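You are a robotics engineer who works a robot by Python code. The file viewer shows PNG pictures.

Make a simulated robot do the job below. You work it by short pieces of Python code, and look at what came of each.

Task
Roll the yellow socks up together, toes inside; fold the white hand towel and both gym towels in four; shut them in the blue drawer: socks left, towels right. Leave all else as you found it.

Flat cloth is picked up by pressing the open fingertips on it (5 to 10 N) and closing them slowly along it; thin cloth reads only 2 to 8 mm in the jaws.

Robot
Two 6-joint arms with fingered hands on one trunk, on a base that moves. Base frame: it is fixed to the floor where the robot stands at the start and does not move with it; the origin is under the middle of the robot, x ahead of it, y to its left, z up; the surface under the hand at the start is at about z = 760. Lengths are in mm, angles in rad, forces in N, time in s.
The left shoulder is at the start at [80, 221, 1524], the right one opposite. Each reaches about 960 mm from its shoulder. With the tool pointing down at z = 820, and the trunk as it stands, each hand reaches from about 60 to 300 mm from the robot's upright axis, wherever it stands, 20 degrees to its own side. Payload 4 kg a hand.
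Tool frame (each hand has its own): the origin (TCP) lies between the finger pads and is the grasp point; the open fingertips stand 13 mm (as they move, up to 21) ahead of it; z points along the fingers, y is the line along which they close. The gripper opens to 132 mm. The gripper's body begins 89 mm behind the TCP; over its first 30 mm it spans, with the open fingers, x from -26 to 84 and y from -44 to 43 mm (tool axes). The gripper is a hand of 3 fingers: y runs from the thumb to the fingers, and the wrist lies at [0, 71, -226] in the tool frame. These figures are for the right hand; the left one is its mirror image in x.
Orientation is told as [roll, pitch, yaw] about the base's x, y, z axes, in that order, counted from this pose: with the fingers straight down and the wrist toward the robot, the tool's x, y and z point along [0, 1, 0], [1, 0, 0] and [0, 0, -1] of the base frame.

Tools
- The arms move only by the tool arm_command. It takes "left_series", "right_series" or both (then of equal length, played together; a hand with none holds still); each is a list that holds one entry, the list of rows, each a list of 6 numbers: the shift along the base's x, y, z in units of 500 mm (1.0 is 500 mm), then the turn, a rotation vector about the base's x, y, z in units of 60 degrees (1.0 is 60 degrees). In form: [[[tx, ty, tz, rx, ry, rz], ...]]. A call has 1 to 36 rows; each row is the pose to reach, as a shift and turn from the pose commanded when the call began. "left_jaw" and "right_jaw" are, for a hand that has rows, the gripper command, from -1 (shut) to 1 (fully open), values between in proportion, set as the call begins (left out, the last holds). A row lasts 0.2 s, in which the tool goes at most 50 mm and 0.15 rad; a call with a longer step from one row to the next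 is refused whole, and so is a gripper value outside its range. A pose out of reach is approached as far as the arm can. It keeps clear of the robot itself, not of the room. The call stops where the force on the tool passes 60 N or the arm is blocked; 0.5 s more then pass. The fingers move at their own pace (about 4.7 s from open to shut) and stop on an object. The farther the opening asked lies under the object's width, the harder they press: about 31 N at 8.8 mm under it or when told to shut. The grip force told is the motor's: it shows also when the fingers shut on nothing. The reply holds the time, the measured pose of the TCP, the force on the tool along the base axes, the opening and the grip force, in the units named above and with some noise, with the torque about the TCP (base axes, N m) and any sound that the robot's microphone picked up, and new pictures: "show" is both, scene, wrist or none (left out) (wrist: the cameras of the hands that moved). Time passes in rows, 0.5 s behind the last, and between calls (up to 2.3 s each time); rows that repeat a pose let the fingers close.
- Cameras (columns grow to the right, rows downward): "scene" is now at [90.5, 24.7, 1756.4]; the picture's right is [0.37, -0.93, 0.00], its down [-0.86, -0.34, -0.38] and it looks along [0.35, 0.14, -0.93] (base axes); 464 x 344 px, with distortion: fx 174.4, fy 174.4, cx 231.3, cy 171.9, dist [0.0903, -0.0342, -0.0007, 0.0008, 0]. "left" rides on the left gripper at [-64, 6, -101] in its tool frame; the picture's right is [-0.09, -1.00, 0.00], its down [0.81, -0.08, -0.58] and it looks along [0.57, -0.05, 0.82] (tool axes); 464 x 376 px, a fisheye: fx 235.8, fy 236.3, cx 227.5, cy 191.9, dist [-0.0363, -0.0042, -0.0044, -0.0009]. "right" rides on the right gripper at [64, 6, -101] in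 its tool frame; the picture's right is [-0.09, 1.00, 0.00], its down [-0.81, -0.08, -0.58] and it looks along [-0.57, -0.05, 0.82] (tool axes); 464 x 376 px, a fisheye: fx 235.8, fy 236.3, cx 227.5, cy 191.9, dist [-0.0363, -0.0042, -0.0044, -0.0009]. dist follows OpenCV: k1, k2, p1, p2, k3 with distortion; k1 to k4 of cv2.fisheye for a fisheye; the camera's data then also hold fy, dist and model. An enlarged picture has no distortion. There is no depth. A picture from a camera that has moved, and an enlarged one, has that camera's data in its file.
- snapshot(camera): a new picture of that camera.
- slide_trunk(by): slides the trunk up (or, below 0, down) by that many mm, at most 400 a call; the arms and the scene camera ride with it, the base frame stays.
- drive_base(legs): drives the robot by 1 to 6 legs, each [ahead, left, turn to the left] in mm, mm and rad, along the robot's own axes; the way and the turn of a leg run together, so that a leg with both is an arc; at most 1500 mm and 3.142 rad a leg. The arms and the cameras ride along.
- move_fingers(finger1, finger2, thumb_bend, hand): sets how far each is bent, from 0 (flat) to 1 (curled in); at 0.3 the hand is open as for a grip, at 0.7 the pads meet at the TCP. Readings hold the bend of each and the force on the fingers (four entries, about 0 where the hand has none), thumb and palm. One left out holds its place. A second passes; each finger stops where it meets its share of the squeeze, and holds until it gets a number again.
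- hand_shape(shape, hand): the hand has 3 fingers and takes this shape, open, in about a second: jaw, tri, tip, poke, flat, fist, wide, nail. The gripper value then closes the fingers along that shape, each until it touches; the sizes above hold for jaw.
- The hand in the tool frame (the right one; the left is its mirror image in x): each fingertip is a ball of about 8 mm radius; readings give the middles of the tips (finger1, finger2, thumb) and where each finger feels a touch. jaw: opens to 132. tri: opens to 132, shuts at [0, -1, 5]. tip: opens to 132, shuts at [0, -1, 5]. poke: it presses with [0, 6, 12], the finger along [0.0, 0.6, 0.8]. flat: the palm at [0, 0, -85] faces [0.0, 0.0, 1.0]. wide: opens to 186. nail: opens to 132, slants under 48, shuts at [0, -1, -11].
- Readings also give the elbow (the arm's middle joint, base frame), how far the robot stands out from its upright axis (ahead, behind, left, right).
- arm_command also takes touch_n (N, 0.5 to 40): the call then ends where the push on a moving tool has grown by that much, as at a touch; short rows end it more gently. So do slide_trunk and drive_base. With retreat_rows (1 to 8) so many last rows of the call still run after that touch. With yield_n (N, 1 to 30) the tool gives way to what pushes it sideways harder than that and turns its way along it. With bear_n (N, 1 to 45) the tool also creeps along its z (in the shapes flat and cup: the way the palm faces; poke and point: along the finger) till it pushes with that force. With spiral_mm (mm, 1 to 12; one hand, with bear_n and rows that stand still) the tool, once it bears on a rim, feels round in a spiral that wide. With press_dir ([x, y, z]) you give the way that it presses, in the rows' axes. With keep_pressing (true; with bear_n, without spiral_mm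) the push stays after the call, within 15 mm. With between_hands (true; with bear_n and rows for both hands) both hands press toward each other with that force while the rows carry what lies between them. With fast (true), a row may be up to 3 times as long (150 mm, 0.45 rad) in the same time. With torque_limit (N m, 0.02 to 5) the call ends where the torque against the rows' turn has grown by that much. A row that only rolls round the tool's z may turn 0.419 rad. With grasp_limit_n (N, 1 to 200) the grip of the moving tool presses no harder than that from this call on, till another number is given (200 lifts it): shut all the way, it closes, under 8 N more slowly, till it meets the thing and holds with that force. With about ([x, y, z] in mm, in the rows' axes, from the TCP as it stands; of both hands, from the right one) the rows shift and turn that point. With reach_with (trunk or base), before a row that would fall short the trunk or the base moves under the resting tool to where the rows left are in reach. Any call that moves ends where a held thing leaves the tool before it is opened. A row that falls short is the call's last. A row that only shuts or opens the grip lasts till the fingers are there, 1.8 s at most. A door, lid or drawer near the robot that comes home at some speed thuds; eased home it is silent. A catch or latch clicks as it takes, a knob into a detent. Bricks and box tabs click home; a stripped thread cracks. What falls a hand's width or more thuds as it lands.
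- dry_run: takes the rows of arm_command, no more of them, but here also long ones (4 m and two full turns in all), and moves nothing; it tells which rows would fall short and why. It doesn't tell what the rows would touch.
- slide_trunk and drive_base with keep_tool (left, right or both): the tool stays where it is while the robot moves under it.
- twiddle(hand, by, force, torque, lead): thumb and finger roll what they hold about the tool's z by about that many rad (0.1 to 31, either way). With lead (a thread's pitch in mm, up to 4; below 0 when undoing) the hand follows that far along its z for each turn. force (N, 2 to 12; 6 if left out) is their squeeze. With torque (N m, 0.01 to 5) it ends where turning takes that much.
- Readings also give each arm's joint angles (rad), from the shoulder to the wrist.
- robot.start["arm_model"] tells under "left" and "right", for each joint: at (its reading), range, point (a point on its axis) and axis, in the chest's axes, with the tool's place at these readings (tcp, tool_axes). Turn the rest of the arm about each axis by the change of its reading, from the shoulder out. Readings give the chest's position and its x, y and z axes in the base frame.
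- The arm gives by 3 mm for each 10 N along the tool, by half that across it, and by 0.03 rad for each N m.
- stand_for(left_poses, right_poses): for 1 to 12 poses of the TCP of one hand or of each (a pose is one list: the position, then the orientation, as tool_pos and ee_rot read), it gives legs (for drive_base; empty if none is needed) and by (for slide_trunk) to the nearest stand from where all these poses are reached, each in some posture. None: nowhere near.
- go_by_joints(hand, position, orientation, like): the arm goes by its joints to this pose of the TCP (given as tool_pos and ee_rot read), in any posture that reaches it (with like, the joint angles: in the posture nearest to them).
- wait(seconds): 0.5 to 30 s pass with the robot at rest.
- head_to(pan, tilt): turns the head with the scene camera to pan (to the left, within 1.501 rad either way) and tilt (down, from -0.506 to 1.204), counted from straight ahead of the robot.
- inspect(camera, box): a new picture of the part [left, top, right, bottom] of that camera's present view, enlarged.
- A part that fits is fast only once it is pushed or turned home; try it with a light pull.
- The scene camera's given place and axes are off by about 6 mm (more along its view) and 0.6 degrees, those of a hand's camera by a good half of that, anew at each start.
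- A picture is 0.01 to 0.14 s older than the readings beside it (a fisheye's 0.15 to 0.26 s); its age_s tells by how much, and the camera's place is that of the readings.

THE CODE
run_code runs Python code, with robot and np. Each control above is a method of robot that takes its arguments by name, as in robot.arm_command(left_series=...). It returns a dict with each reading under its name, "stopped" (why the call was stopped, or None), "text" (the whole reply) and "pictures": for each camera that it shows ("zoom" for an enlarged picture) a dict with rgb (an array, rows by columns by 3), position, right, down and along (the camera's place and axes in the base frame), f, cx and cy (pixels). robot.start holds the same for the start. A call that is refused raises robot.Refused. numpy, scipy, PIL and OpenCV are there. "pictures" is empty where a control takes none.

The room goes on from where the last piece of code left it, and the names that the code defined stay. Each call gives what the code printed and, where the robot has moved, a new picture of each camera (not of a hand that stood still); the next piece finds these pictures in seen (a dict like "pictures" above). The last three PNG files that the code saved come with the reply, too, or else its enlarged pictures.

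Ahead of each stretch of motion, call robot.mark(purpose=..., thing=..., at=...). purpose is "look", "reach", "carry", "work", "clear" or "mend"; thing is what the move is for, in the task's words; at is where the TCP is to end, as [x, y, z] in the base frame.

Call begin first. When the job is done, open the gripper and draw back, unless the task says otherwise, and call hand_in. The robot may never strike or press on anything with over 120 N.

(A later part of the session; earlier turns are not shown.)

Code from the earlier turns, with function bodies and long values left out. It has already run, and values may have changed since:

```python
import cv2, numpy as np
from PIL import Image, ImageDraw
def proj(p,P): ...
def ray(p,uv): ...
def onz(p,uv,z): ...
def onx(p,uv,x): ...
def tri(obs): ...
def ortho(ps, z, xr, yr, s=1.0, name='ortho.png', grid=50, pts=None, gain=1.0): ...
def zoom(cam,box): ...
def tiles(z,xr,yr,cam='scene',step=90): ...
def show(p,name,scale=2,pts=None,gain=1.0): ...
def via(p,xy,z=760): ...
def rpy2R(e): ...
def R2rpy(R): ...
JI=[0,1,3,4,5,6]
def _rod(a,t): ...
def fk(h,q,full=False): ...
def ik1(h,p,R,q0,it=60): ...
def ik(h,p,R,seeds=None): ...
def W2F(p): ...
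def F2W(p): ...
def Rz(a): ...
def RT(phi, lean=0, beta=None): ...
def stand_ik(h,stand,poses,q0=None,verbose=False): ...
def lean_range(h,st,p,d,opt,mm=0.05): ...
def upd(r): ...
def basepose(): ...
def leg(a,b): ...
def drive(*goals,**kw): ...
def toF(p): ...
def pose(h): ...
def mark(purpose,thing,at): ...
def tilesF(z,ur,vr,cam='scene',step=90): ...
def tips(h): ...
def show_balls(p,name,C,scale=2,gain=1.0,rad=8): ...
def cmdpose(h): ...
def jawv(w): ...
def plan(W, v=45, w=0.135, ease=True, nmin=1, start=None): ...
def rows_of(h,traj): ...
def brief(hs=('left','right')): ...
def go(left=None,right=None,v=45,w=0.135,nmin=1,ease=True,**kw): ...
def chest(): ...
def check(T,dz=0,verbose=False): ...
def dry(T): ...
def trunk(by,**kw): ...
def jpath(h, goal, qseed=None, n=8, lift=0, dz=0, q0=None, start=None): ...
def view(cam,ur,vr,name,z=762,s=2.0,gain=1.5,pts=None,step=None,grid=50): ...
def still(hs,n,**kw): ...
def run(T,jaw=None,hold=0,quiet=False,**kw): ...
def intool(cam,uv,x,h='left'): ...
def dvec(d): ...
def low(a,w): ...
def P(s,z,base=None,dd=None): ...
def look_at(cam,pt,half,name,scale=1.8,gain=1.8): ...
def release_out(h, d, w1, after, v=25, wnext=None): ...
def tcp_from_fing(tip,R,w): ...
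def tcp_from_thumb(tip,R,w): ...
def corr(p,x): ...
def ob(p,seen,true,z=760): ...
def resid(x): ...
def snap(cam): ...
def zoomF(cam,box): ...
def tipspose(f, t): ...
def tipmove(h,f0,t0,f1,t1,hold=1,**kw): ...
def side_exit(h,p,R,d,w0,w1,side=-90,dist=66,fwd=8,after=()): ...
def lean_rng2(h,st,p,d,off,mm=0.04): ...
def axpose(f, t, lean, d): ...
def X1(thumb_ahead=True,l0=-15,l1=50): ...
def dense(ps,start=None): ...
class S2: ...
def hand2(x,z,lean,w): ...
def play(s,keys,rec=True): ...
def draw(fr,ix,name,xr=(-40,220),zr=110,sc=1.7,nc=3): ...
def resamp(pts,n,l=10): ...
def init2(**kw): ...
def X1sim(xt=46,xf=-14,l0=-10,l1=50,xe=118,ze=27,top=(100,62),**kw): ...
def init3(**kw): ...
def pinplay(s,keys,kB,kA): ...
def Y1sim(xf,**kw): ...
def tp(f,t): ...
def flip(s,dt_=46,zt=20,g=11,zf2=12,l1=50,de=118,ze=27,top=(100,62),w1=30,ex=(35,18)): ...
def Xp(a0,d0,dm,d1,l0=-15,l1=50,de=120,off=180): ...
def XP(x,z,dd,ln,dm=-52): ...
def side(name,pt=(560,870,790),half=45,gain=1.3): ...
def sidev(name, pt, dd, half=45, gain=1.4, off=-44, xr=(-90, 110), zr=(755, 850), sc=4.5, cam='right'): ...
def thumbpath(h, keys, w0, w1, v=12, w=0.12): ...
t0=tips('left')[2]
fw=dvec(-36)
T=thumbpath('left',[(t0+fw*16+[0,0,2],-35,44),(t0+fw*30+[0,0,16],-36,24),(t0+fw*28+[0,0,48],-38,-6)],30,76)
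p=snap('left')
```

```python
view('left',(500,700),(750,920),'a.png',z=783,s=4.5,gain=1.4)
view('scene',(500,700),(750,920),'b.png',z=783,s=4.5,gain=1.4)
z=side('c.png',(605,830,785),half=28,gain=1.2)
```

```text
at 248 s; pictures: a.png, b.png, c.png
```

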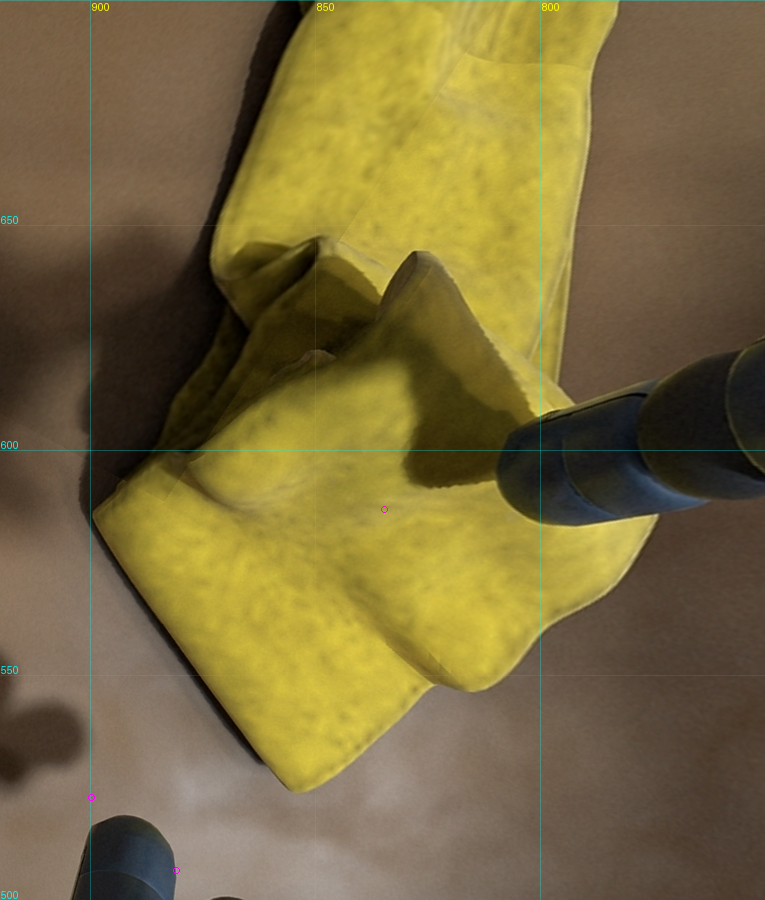

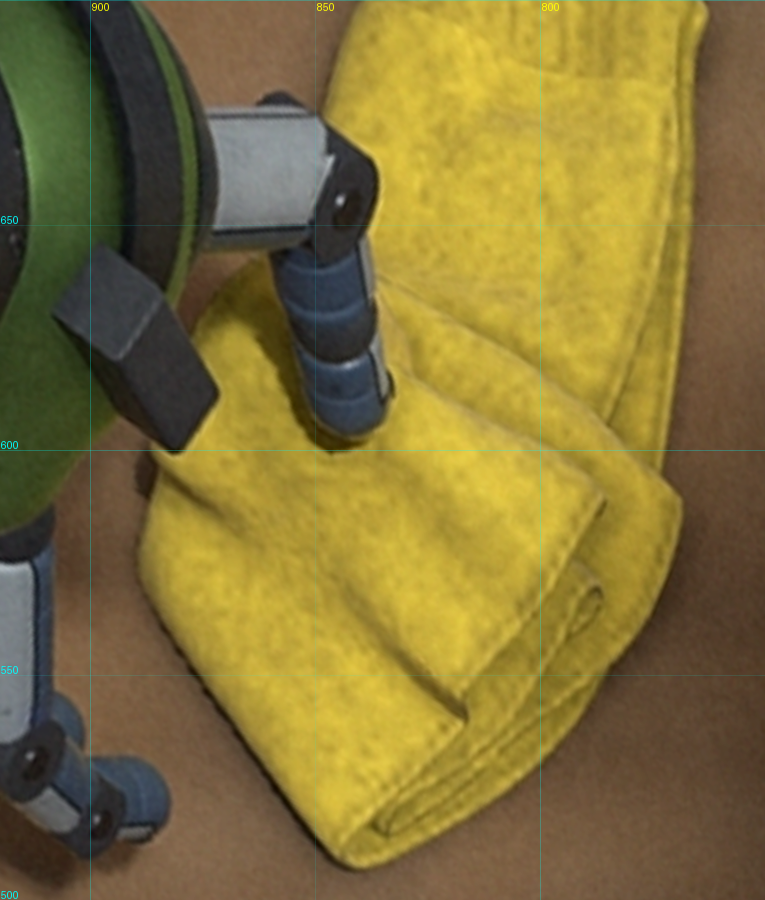

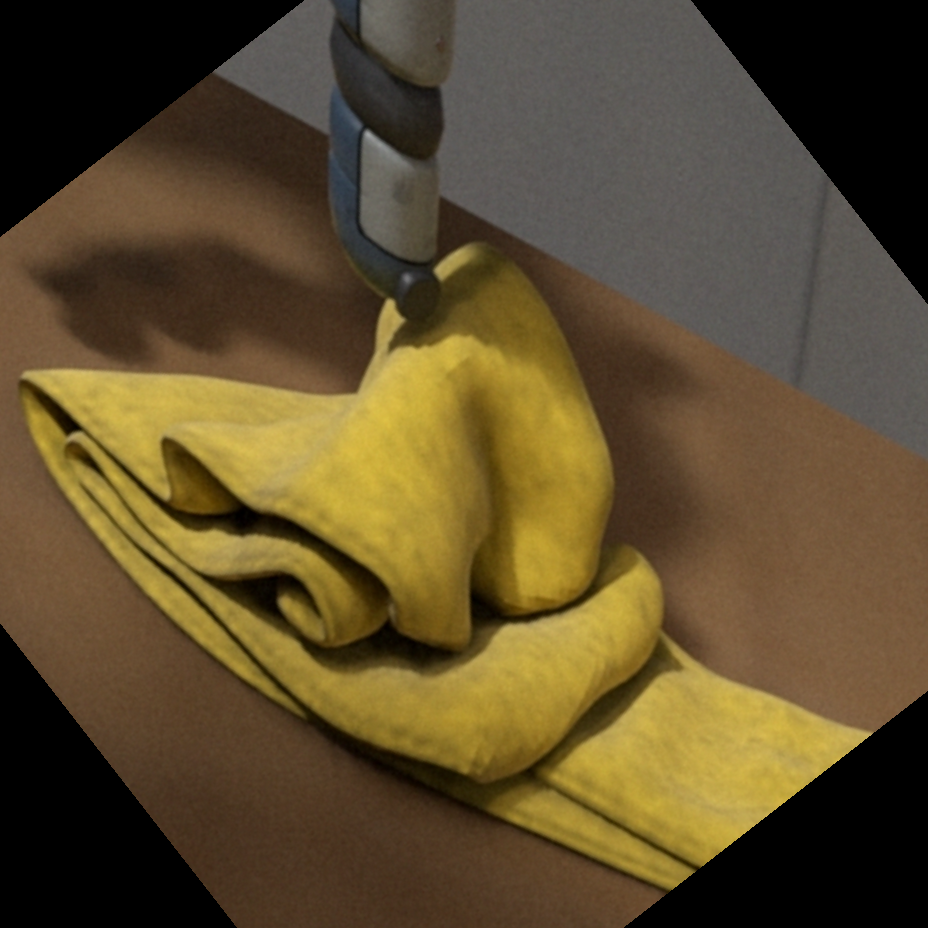

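```python
def init4(**kw):
    B=resamp([(83,7),(83,22),(74,33),(55,28),(35,20),(12,17),(1,10),(10,1.7),(30,1.7),(400,1.7)],38)
    A=resamp([(55,17),(55,10),(65,9),(70,17),(62,23),(48,20),(30,13),(12,12),(8,8),(20,5.3),(50,5.3),(400,5.3)],36)
    s=S2([B,A],**kw); t=s.t; x=s.x; e1=x[t]-x[t-1]; e2=x[t+1]-x[t]; th=np.arctan2(e1[:,0]*e2[:,1]-e1[:,1]*e2[:,0],(e1*e2).sum(1))
    s.th0[:3]=th[:3]*.6; k=len(B)-2; s.th0[k:k+5]=th[k:k+5]*.8
    for i in range(400): s.step([])
    s.rec('init'); return s
def tkeys(s,K):
    keys=[tp(f,t)+(dur,) for f,t,dur in K]; play(s,keys)
def stroke(s,xt,zt,back,gap,press=20,fw=50,zo=40):
    x0=s.x[:,0].min(); X=lambda x,z:(x0+x,z); xp=xt-back; xf=xp-gap-16
    tkeys(s,[(X(-13,50),X(xt,60),0),(X(-13,8.3),X(xt,zt),.4),(X(xf,8.3),X(xp,zt),1.2),
      (X(xf+9,zt+12),X(xp+6,zt),.4),(X(xf+14,zt+16),X(xp+26,zt+2),.5),(X(xp+fw*.5,zo+4),X(xp+fw*.5+55,zo+2),.5),(X(xp+fw*.8,press),X(xp+fw*.8+60,zo),.5),(X(xp+fw*.8,70),X(xp+fw*.8+60,80),.6)])
for c,nm in ((13,'a.png'),(16,'b.png')):
    s=init4(c=c,ty=1.0); stroke(s,96,16,72,14)
    draw(s.frames,s.ix,nm,xr=(-40,200),zr=90,sc=1.8,nc=3)
```

```text
at 248 s; pictures: a.png, b.png
```

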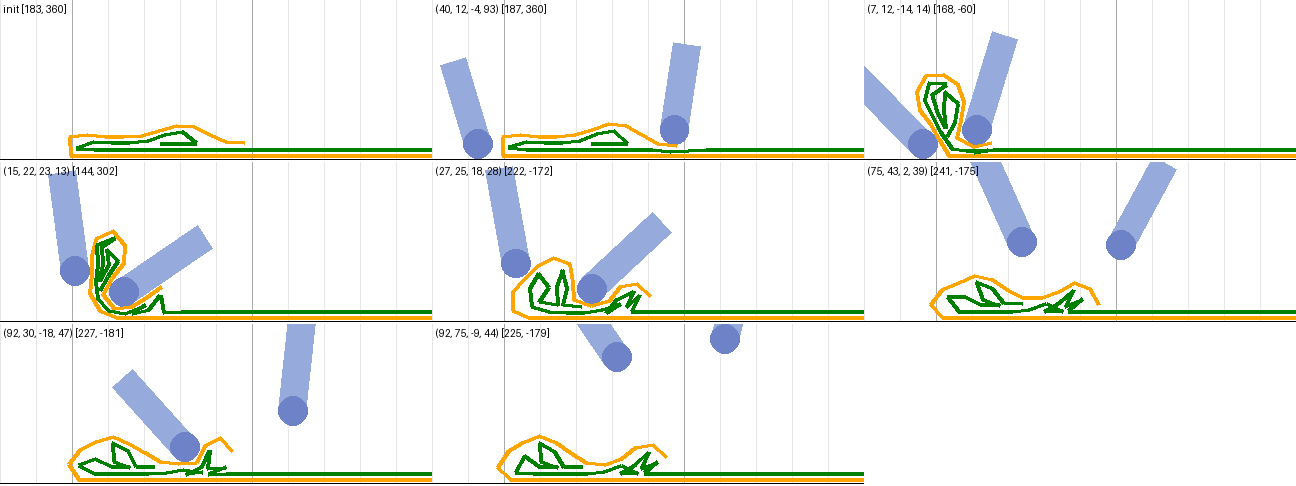

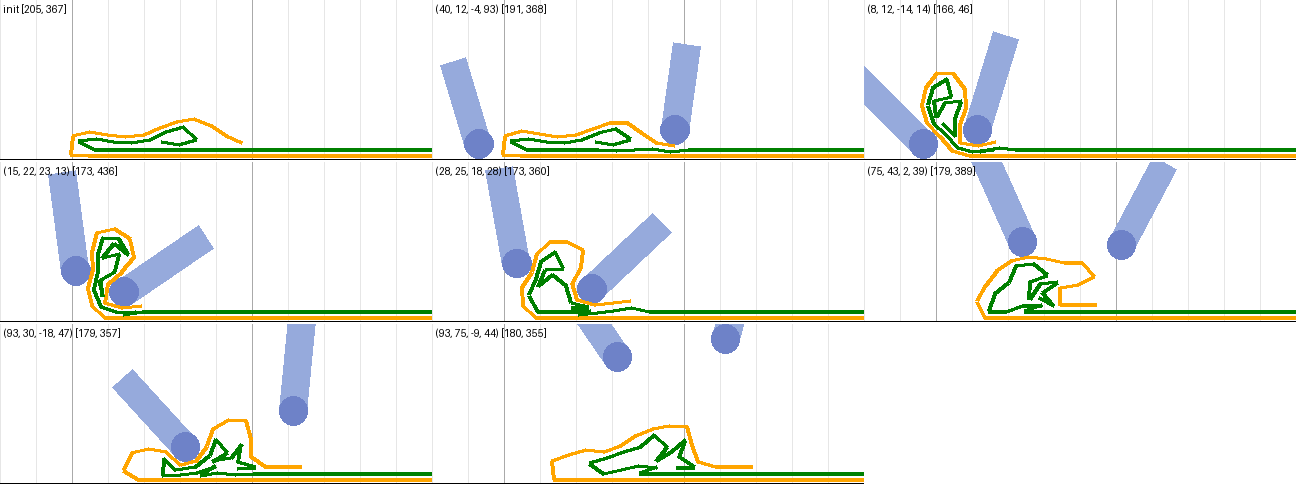

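```python
p0=np.array([610,816,0.]); d=-38
f0,t0=P(-46,782),P(17,787); f1,t1=P(-37,781.5),P(-6,783)
(pp,RR),w0=tipspose(f0,t0); print(w0)
mark('reach','yellow socks (toes)',pp)
T=plan({'left':[(pp+[-4,3,38],RR),(pp+[0,0,16],RR),(pp,RR)]},v=14,nmin=6); check(T)
run(T,jaw={'left':w0},hold=1)
z=side('a.png',(600,825,785),half=32,gain=1.3)
p=snap('left'); show(p,'b.png',2,gain=1.7,pts=tips('left'))
```

```text
47.19810123729981
 check left rows 8 margin 0.53 at 0 err 0.000 maxdq 0.04 q end [-0.68  0.41  1.49  0.54 -1.33  2.39]
  left p [596.5 826.4 789.2] y [-0.78  0.61 -0.08] z [ 0.07 -0.05 -1.  ] F [-0.1 -1.   1.1] w 47.3 g 0.0 tipz [780.4 780.5 787.9] ff [0.0, 0.0, 0.0, 0.0, 0.0, 0.0] q [-0.68  0.4   1.51  0.53 -1.33  2.39]
at 250 s; pictures: scene, left, a.png, b.png
```

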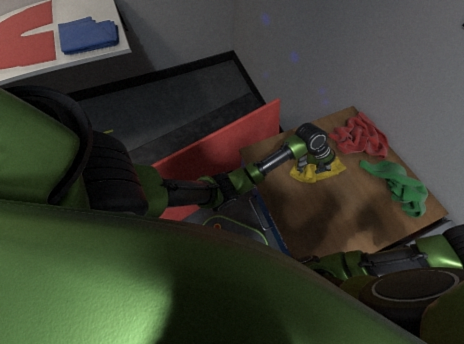

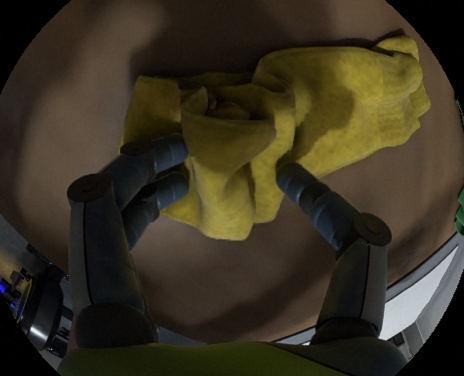

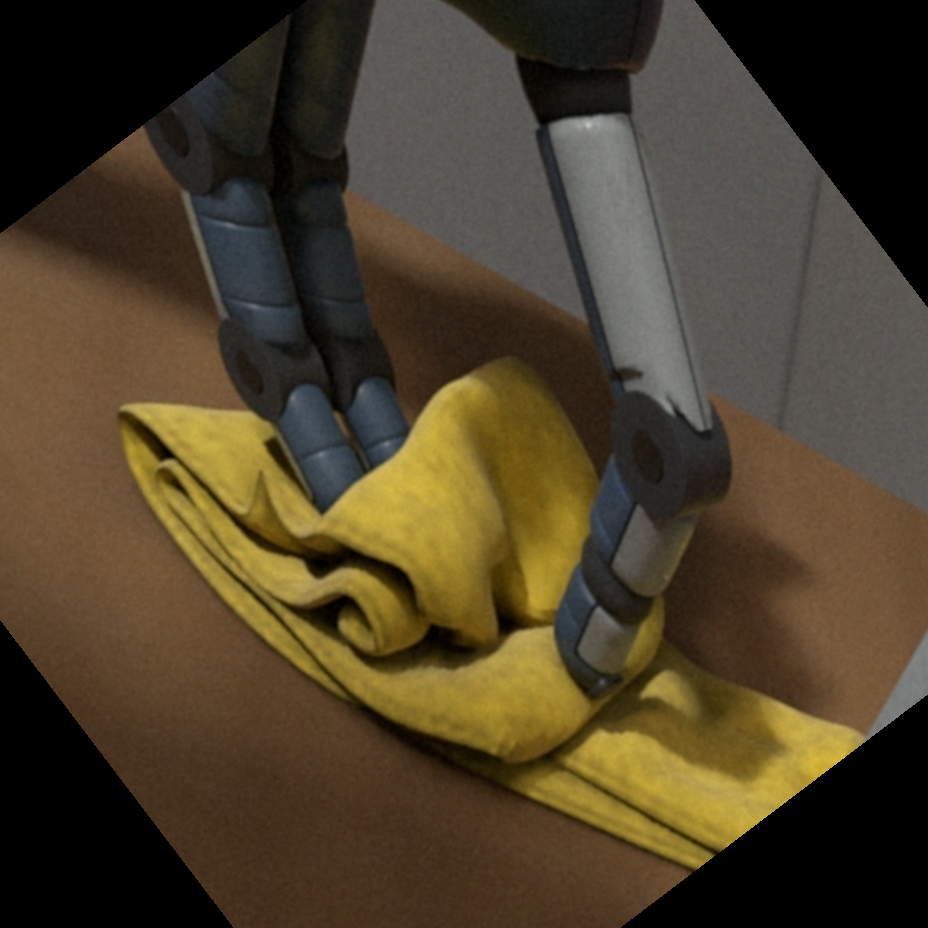

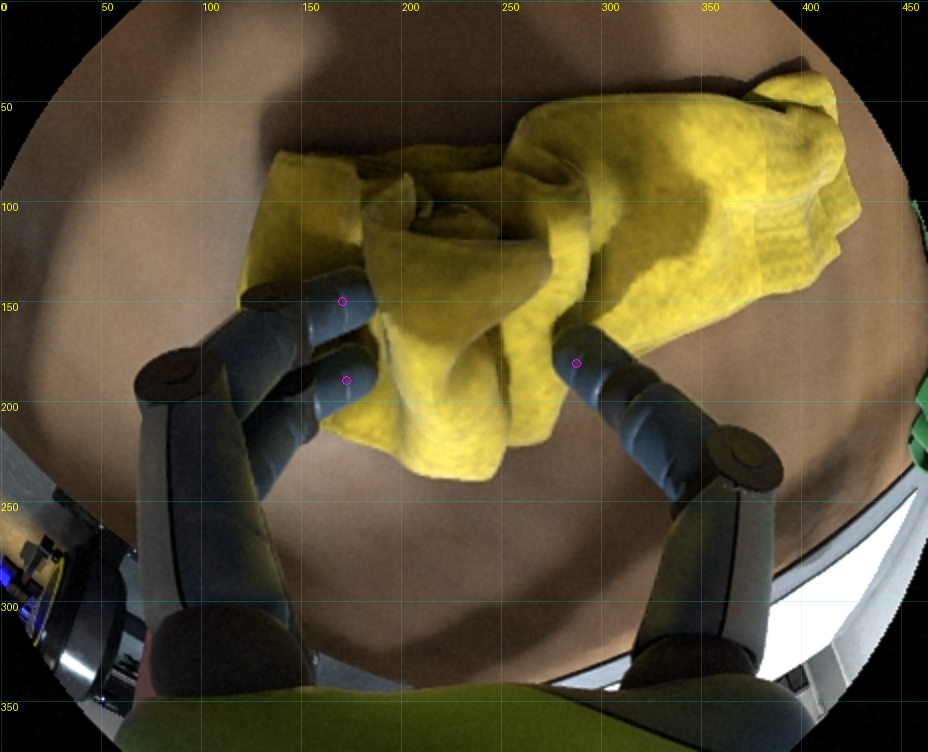

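```python
mark('work','yellow socks (roll up)',P(-30,815))
fs=[P(-45,782.5),P(-43,782.5),P(-41,782.5),P(-39.5,782),P(-38,782),P(-37,782)]
ts=[P(12,790.5),P(8,790),P(4,789),P(0,787),P(-4,785),P(-7,784)]
run({'left':[tipspose(f,t)[0] for f,t in zip(fs,ts)]},jaw={'left':14},hold=1,grasp_limit_n=9,quiet=True)
still(['left'],2,jaw={'left':2},grasp_limit_n=9)
p,R=cmdpose('left')
go(left=[(p+dvec(d)*-14+[0,0,30],RT(d+180,4,d))],v=14)
z=side('a.png',(585,840,795),half=32,gain=1.3)
p=snap('left'); show(p,'b.png',2,gain=1.7,pts=tips('left'))
```

```text
note: ['left_mean force: [0.33, -1.18, 0.68]', 'right_mean force: [0.58, 0.25, 0.0]']
  left p [591.1 830.8 788.1] y [-0.78  0.61 -0.07] z [ 0.06 -0.04 -1.  ] F [ 0.2 -1.3  0.8] w 12.1 g 9.3 tipz [783.  783.1 787.4] ff [0.0, 0.0, 0.0, 0.0, 0.0, 0.1] q [-0.67  0.39  1.52  0.53 -1.34  2.39]
  left p [579.7 839.  817.3] y [-0.78  0.62  0.06] z [-0.05  0.04 -1.  ] F [-0.5 -0.6 -0.7] w 10.9 g 9.1 tipz [813.8 813.3 814.6] ff [0.0, 0.0, 0.1, 0.0, 0.0, 0.0] q [-0.7   0.45  1.55  0.42 -1.51  2.46]
at 256 s; pictures: scene, left, a.png, b.png
```

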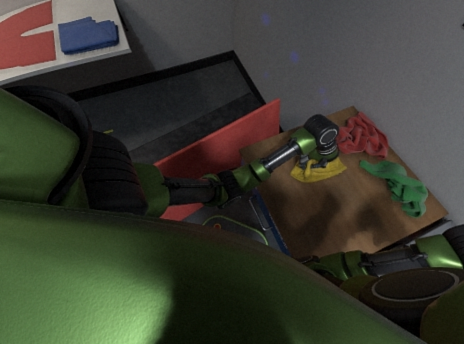

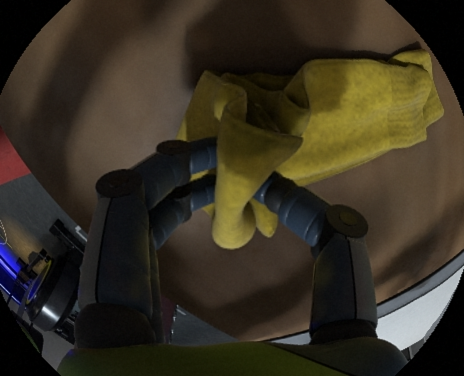

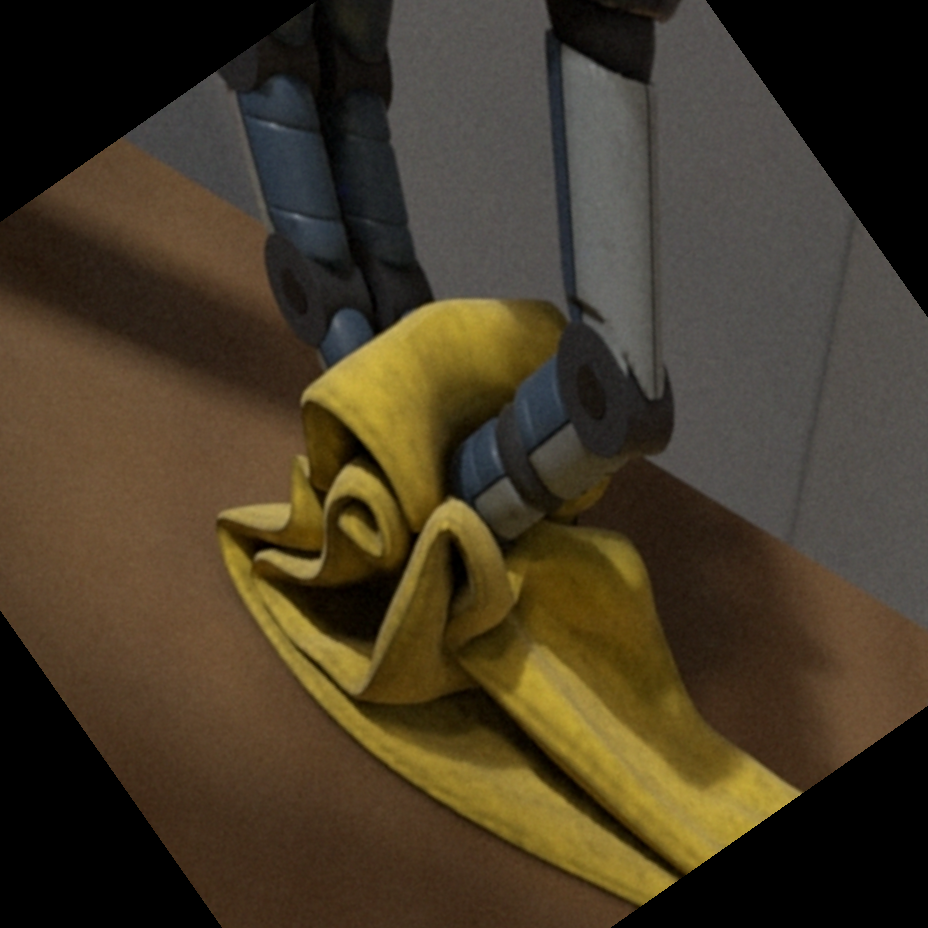

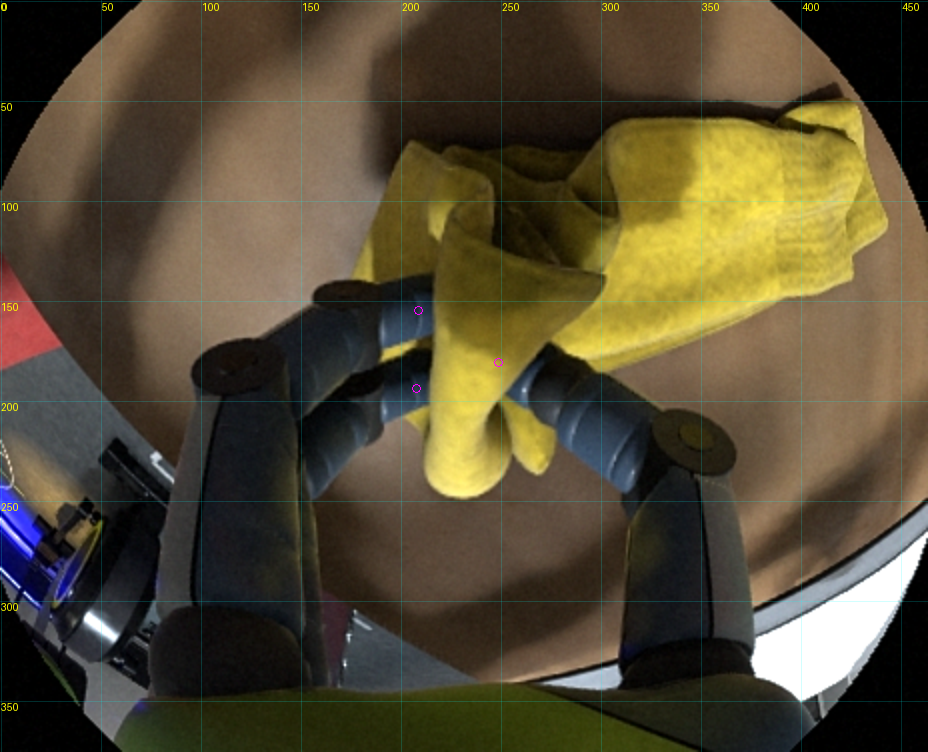

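```python
view('scene',(600,820),(720,900),'a.png',z=766,s=4.2,gain=1.5)
view('left',(600,820),(720,900),'b.png',z=766,s=4.2,gain=1.5)
h='right'
for phi,ln,be in ((172,0,0),(172,12,-50),(172,20,-50),(165,15,-8)):
  for zc in (1261,1330):
    ps=[(np.array([715,808,830.]),RT(phi,ln,be)),(np.array([715,808,777.]),RT(phi,ln,be)),(np.array([745,690,785.]),RT(phi,ln,be)),(np.array([680,720,900.]),RT(160,ln,be)),(np.array([575,765,975.]),RT(150,ln,be)),(np.array([490,840,890.]),RT(140,ln,be)),(np.array([440,900,790.]),RT(135,ln,be))]
    D=[ps[0]]+plan({h:ps[1:]},start={h:ps[0]},v=30)[h]
    m,qs=stand_ik(h,(115,610,45.4,zc),D); print(phi,ln,be,zc,round(m,2),len(qs),len(D),qs[0][JI] if qs else None,qs[-1][JI] if qs else None)
```

```text
172 0 0 1261 -0.08 13 27 [ 0.02  0.26  1.86 -0.54 -1.64 -2.4 ] [ 0.06  0.21  2.22 -0.68 -1.98 -2.46]
172 0 0 1330 -0.1 15 27 [ 0.02  0.2   1.73 -0.54 -1.47 -2.3 ] [-0.05  0.12  2.23 -0.75 -2.   -2.3 ]
172 12 -50 1261 -0.05 12 27 [ 0.13  0.26  1.87 -0.3  -1.66 -2.39] [ 0.24  0.21  2.18 -0.36 -1.95 -2.43]
172 12 -50 1330 -0.04 14 27 [ 0.13  0.2   1.75 -0.3  -1.48 -2.33] [ 0.14  0.12  2.2  -0.43 -1.95 -2.29]
172 20 -50 1261 -0.09 12 27 [ 0.2   0.27  1.86 -0.14 -1.66 -2.38] [ 0.33  0.23  2.16 -0.19 -1.98 -2.39]
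172 20 -50 1330 -0.06 14 27 [ 0.2   0.2   1.74 -0.14 -1.48 -2.35] [ 0.23  0.13  2.19 -0.26 -1.97 -2.26]
165 15 -8 1261 -0.08 11 27 [ 0.11  0.38  1.71 -0.38 -1.83 -2.36] [ 0.26  0.29  1.99 -0.4  -1.99 -2.51]
165 15 -8 1330 -0.08 13 27 [ 0.11  0.32  1.59 -0.37 -1.66 -2.29] [ 0.18  0.21  2.02 -0.44 -1.98 -2.4 ]
at 262 s; pictures: a.png, b.png
```

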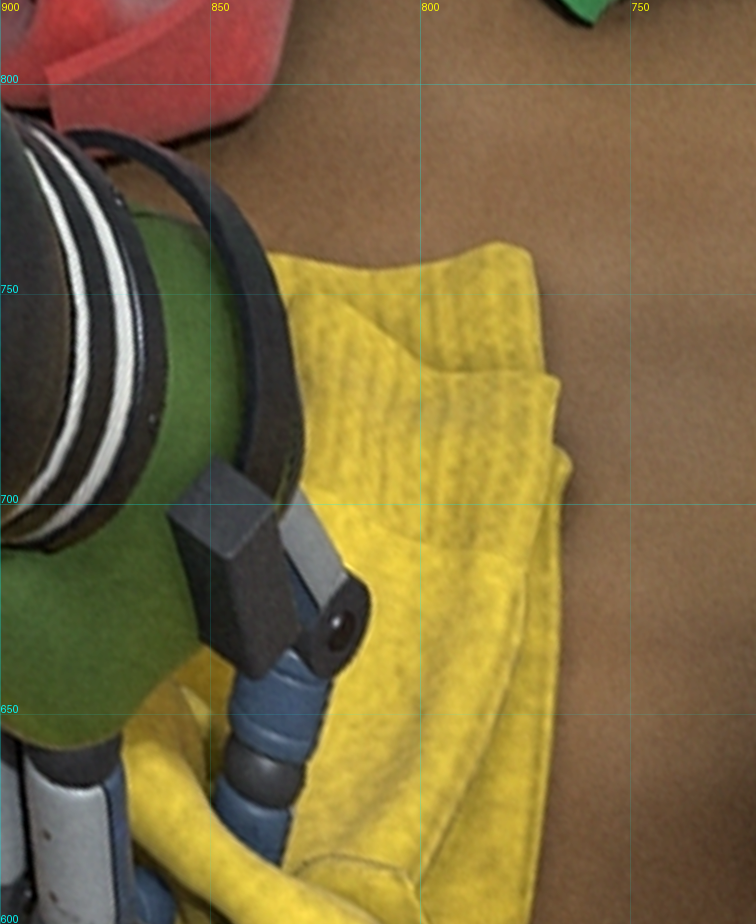

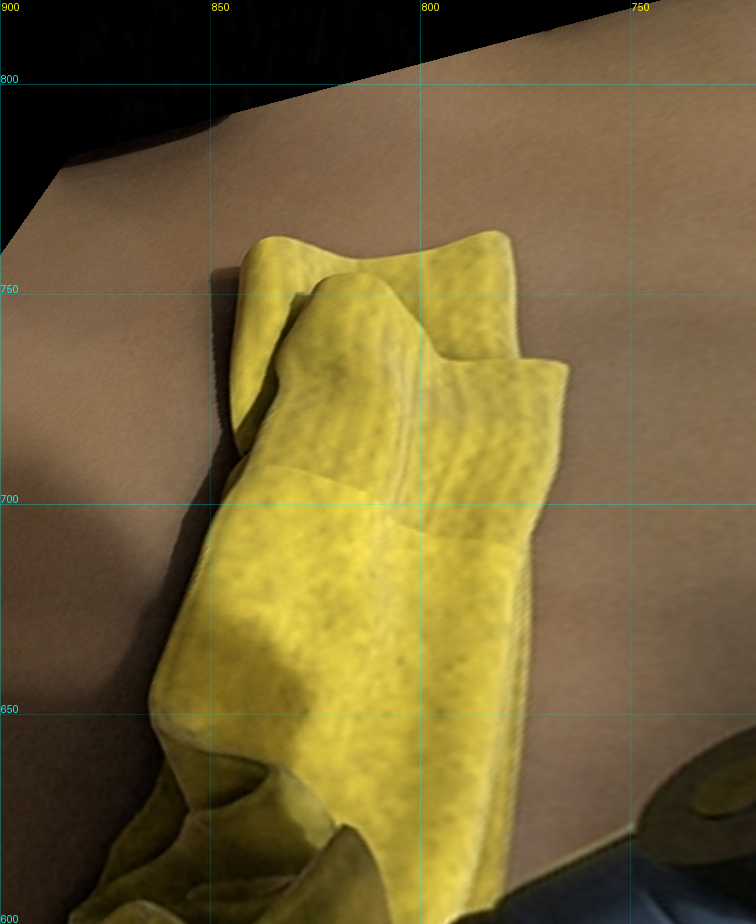

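```python
mark('reach','yellow socks (cuffs)',(720,805,790))
pl,Rl=cmdpose('left'); RR=RT(177,3,-3)
T=plan({'left':[(pl,RT(d+180,-4,d)),(pl,RT(d+180,-12,d)),(pl,RT(d+180,-14,d))],'right':[((735,690,865),RT(162)),((726,795,830),RT(175,3,-3)),((720,805,793),RR)]},v=45); check(T)
r=dry(T)
```

```text
check left rows 11 margin 0.50 at 0 err 0.000 maxdq 0.05 q end [-0.59  0.32  1.67  0.69 -1.32  2.34]
 check right rows 11 margin 0.11 at 0 err 0.000 maxdq 0.10 q end [ 0.06  0.24  1.79 -0.44 -1.54 -2.46]
 dry: every row is in reach
left fingertips at the last pose, as now bent (base frame): [[406.0, 949.0, 811.0], [395.0, 928.0, 810.0], [418.0, 930.0, 818.0]]
right fingertips at the last pose, as now bent (base frame): [[537.0, 913.0, 789.0], [534.0, 937.0, 789.0], [570.0, 930.0, 788.0]]
at 263 s; pictures: scene
```

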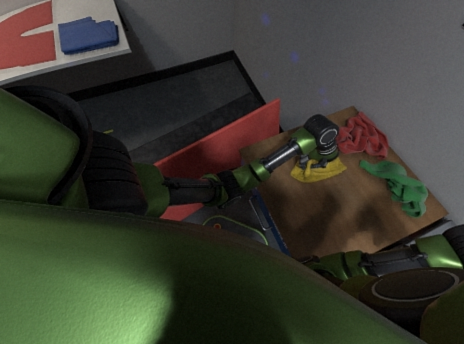

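```python
run(T,jaw={'right':37})
p=snap('right'); show(p,'a.png',2,gain=1.4,pts=tips('right'))
view('right',(620,800),(730,890),'b.png',z=768,s=4.5,gain=1.4)
print(np.round(tips('right')))
```

```text
left p [579.9 839.1 817.6] y [-0.76  0.6  -0.25] z [ 0.2  -0.15 -0.97] F [ 0.1 -2.1 -0.2] w 7.7 g 9.2 tipz [810.2 810.3 817.6] ff [0.0, 0.0, 0.0, 0.1, 0.0, 0.0] q [-0.6   0.3   1.68  0.69 -1.32  2.34]
  right p [719.6 805.3 792.8] y [-1.    0.05  0.05] z [-0.05  0.   -1.  ] F [ 0.  -0.4  0.4] w 37.1 g 0.1 tipz [790.1 789.2 787.4] ff [0.1, 0.0, 0.1, 0.0, 0.0, 0.0] q [ 0.07  0.23  1.8  -0.44 -1.54 -2.46]
[[692. 795. 790.]
 [695. 819. 789.]
 [747. 804. 787.]]
at 266 s; pictures: scene, right, left, a.png, b.png
```

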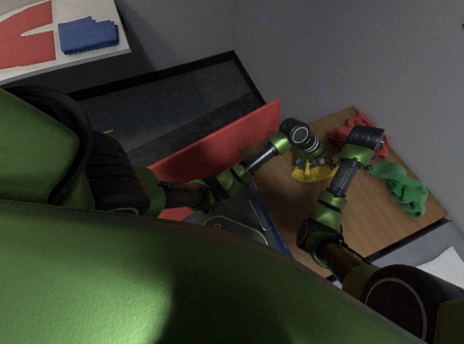

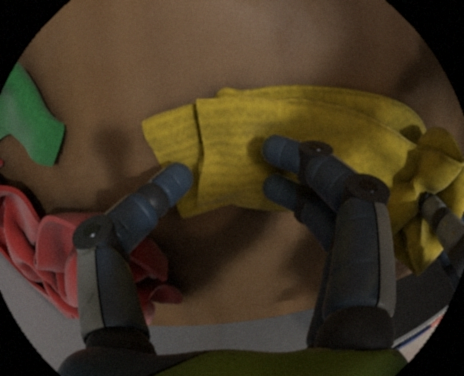

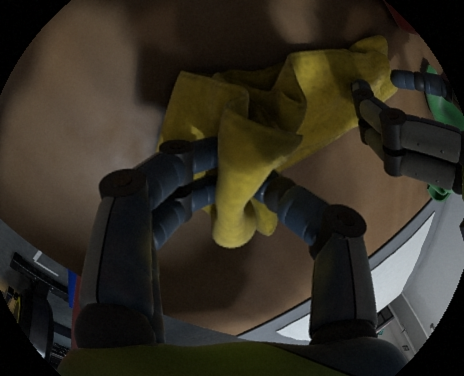

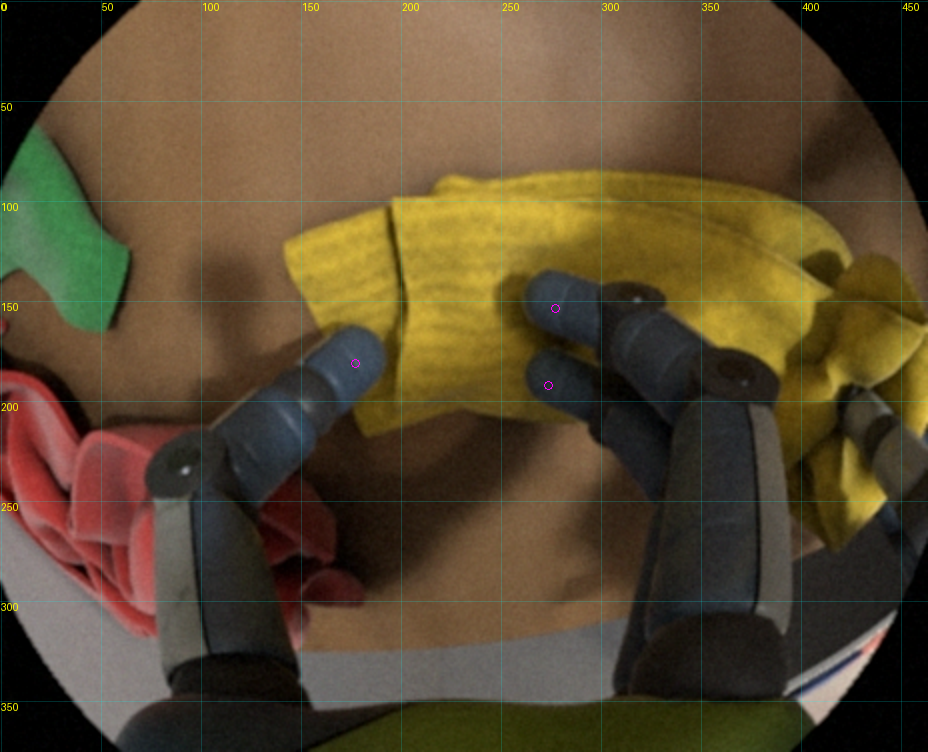

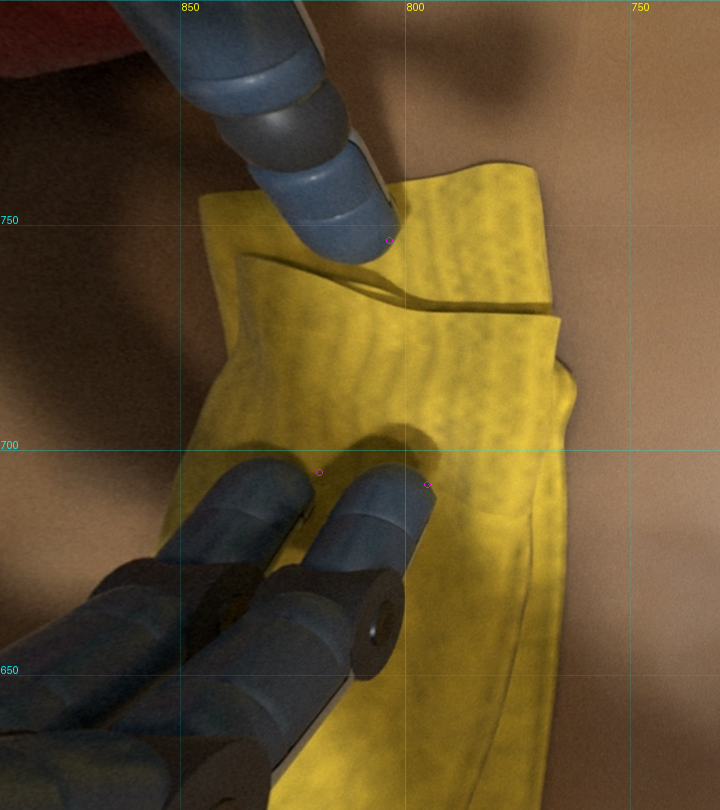

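```python
mark('work','yellow socks (pinch the cuffs)',(708,806,777))
go(right=[((720,805,780),RR)],v=14,quiet=True)
still(['right'],3,bear_n=6)
p,R=pose('right'); R=RR
run({'right':[(p+dvec(177)*min(13,2.8*(i+1)),R) for i in range(7)]},bear_n=6,jaw={'right':0},grasp_limit_n=16)
p,R=pose('right')
go(right=[(p+[0,0,14],RR)],v=10)
z=look_at('right',(705,806,785),110,'a.png',2.0,1.5)
z=look_at('left',(690,810,780),60,'b.png',2.0,1.8)
```

```text
note: ['left_mean force: [0.68, -1.97, -0.21]', 'right_mean force: [0.46, -0.13, 2.33]']
  right p [719.7 805.1 777.5] y [-1.    0.05  0.05] z [-0.05  0.   -1.  ] F [ 0.6 -0.3  5.5] w 37.2 g 0.0 tipz [774.7 773.8 772.3] ff [0.0, 0.0, 0.1, 0.0, 0.0, 0.0] q [ 0.07  0.21  1.78 -0.44 -1.5  -2.44]
  note: ['left_mean force: [0.69, -1.98, -0.2]', 'right_mean force: [-0.38, -0.65, 6.65]']
  right p [705.9 806.2 778.3] y [-1.    0.05  0.05] z [-0.05  0.01 -1.  ] F [-1.5 -0.6  7.8] w 0.0 g 5.0 tipz [772.8 772.7 772.8] ff [0.0, 0.1, 0.1, 0.1, 0.0, 0.0] q [ 0.05  0.19  1.81 -0.44 -1.52 -2.43]
  right p [706.6 805.6 791.4] y [-1.    0.05  0.05] z [-0.05  0.   -1.  ] F [0.6 0.6 0.4] w 0.2 g 16.2 tipz [786.9 787.2 786.8] ff [0.0, 0.1, 0.0, 0.1, 0.0, 0.0] q [ 0.05  0.2   1.84 -0.44 -1.55 -2.45]
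at 271 s; pictures: scene, right, a.png, b.png
```

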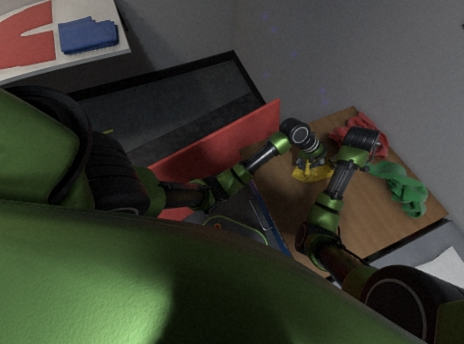

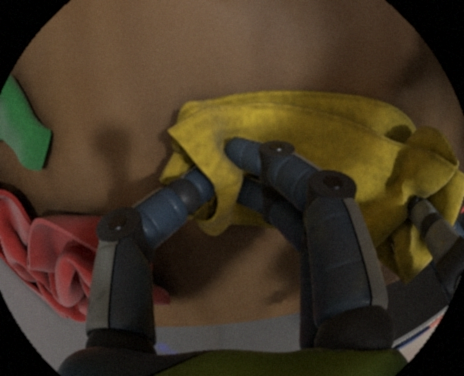

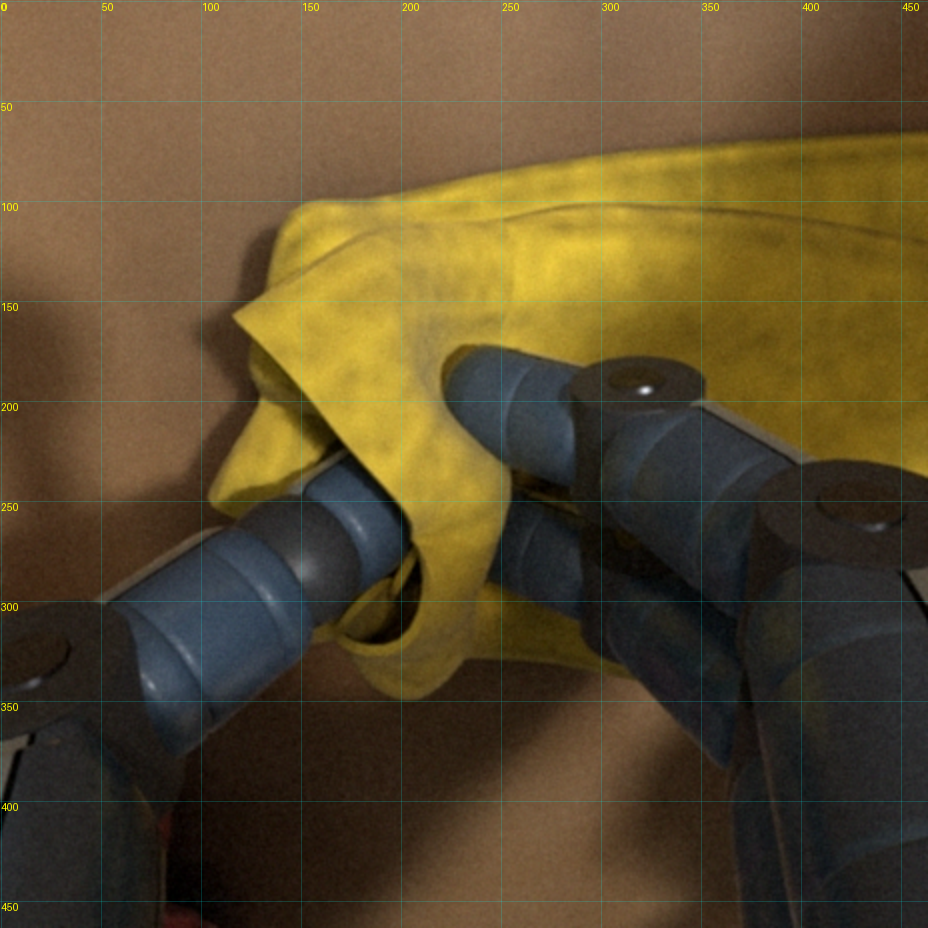

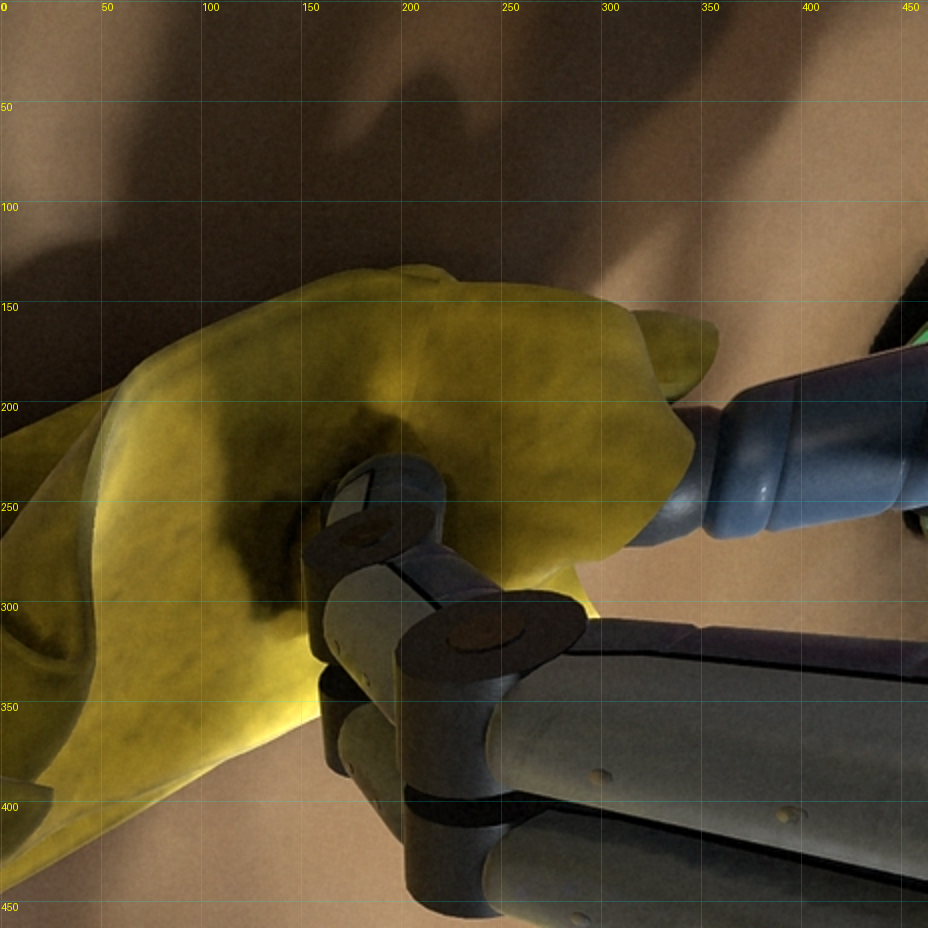

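```python
mark('work','yellow socks (draw the legs straight)',(548,852,820))
pl,Rl=cmdpose('left')
go(left=[(pl+dvec(160)*32+[0,0,4],Rl)],v=6,ease=False,jaw={'left':0},grasp_limit_n=4,touch_n=12)
brief(['right'])
z=look_at('right',(590,830,800),70,'a.png',2.0,1.7)
p=snap('left'); show(p,'b.png',2,gain=1.7,pts=tips('left'))
```

```text
left p [549.7 850.  821.4] y [-0.76  0.6  -0.25] z [ 0.2  -0.15 -0.97] F [ 0.7 -2.3 -0.4] w 5.3 g 3.2 tipz [814.5 814.  820.9] ff [0.1, 0.0, 0.0, 0.0, 0.0, 0.0] q [-0.56  0.24  1.79  0.7  -1.37  2.34]
  right p [706.5 805.6 791.5] y [-1.    0.05  0.05] z [-0.05  0.   -1.  ] F [0.5 0.2 0.6] w 0.2 g 15.6 tipz [787.  787.2 786.9] ff [0.1, 0.0, 0.1, 0.0, 0.1, 0.0] q [ 0.05  0.2   1.83 -0.44 -1.55 -2.45]
at 274 s; pictures: scene, left, a.png, b.png
```

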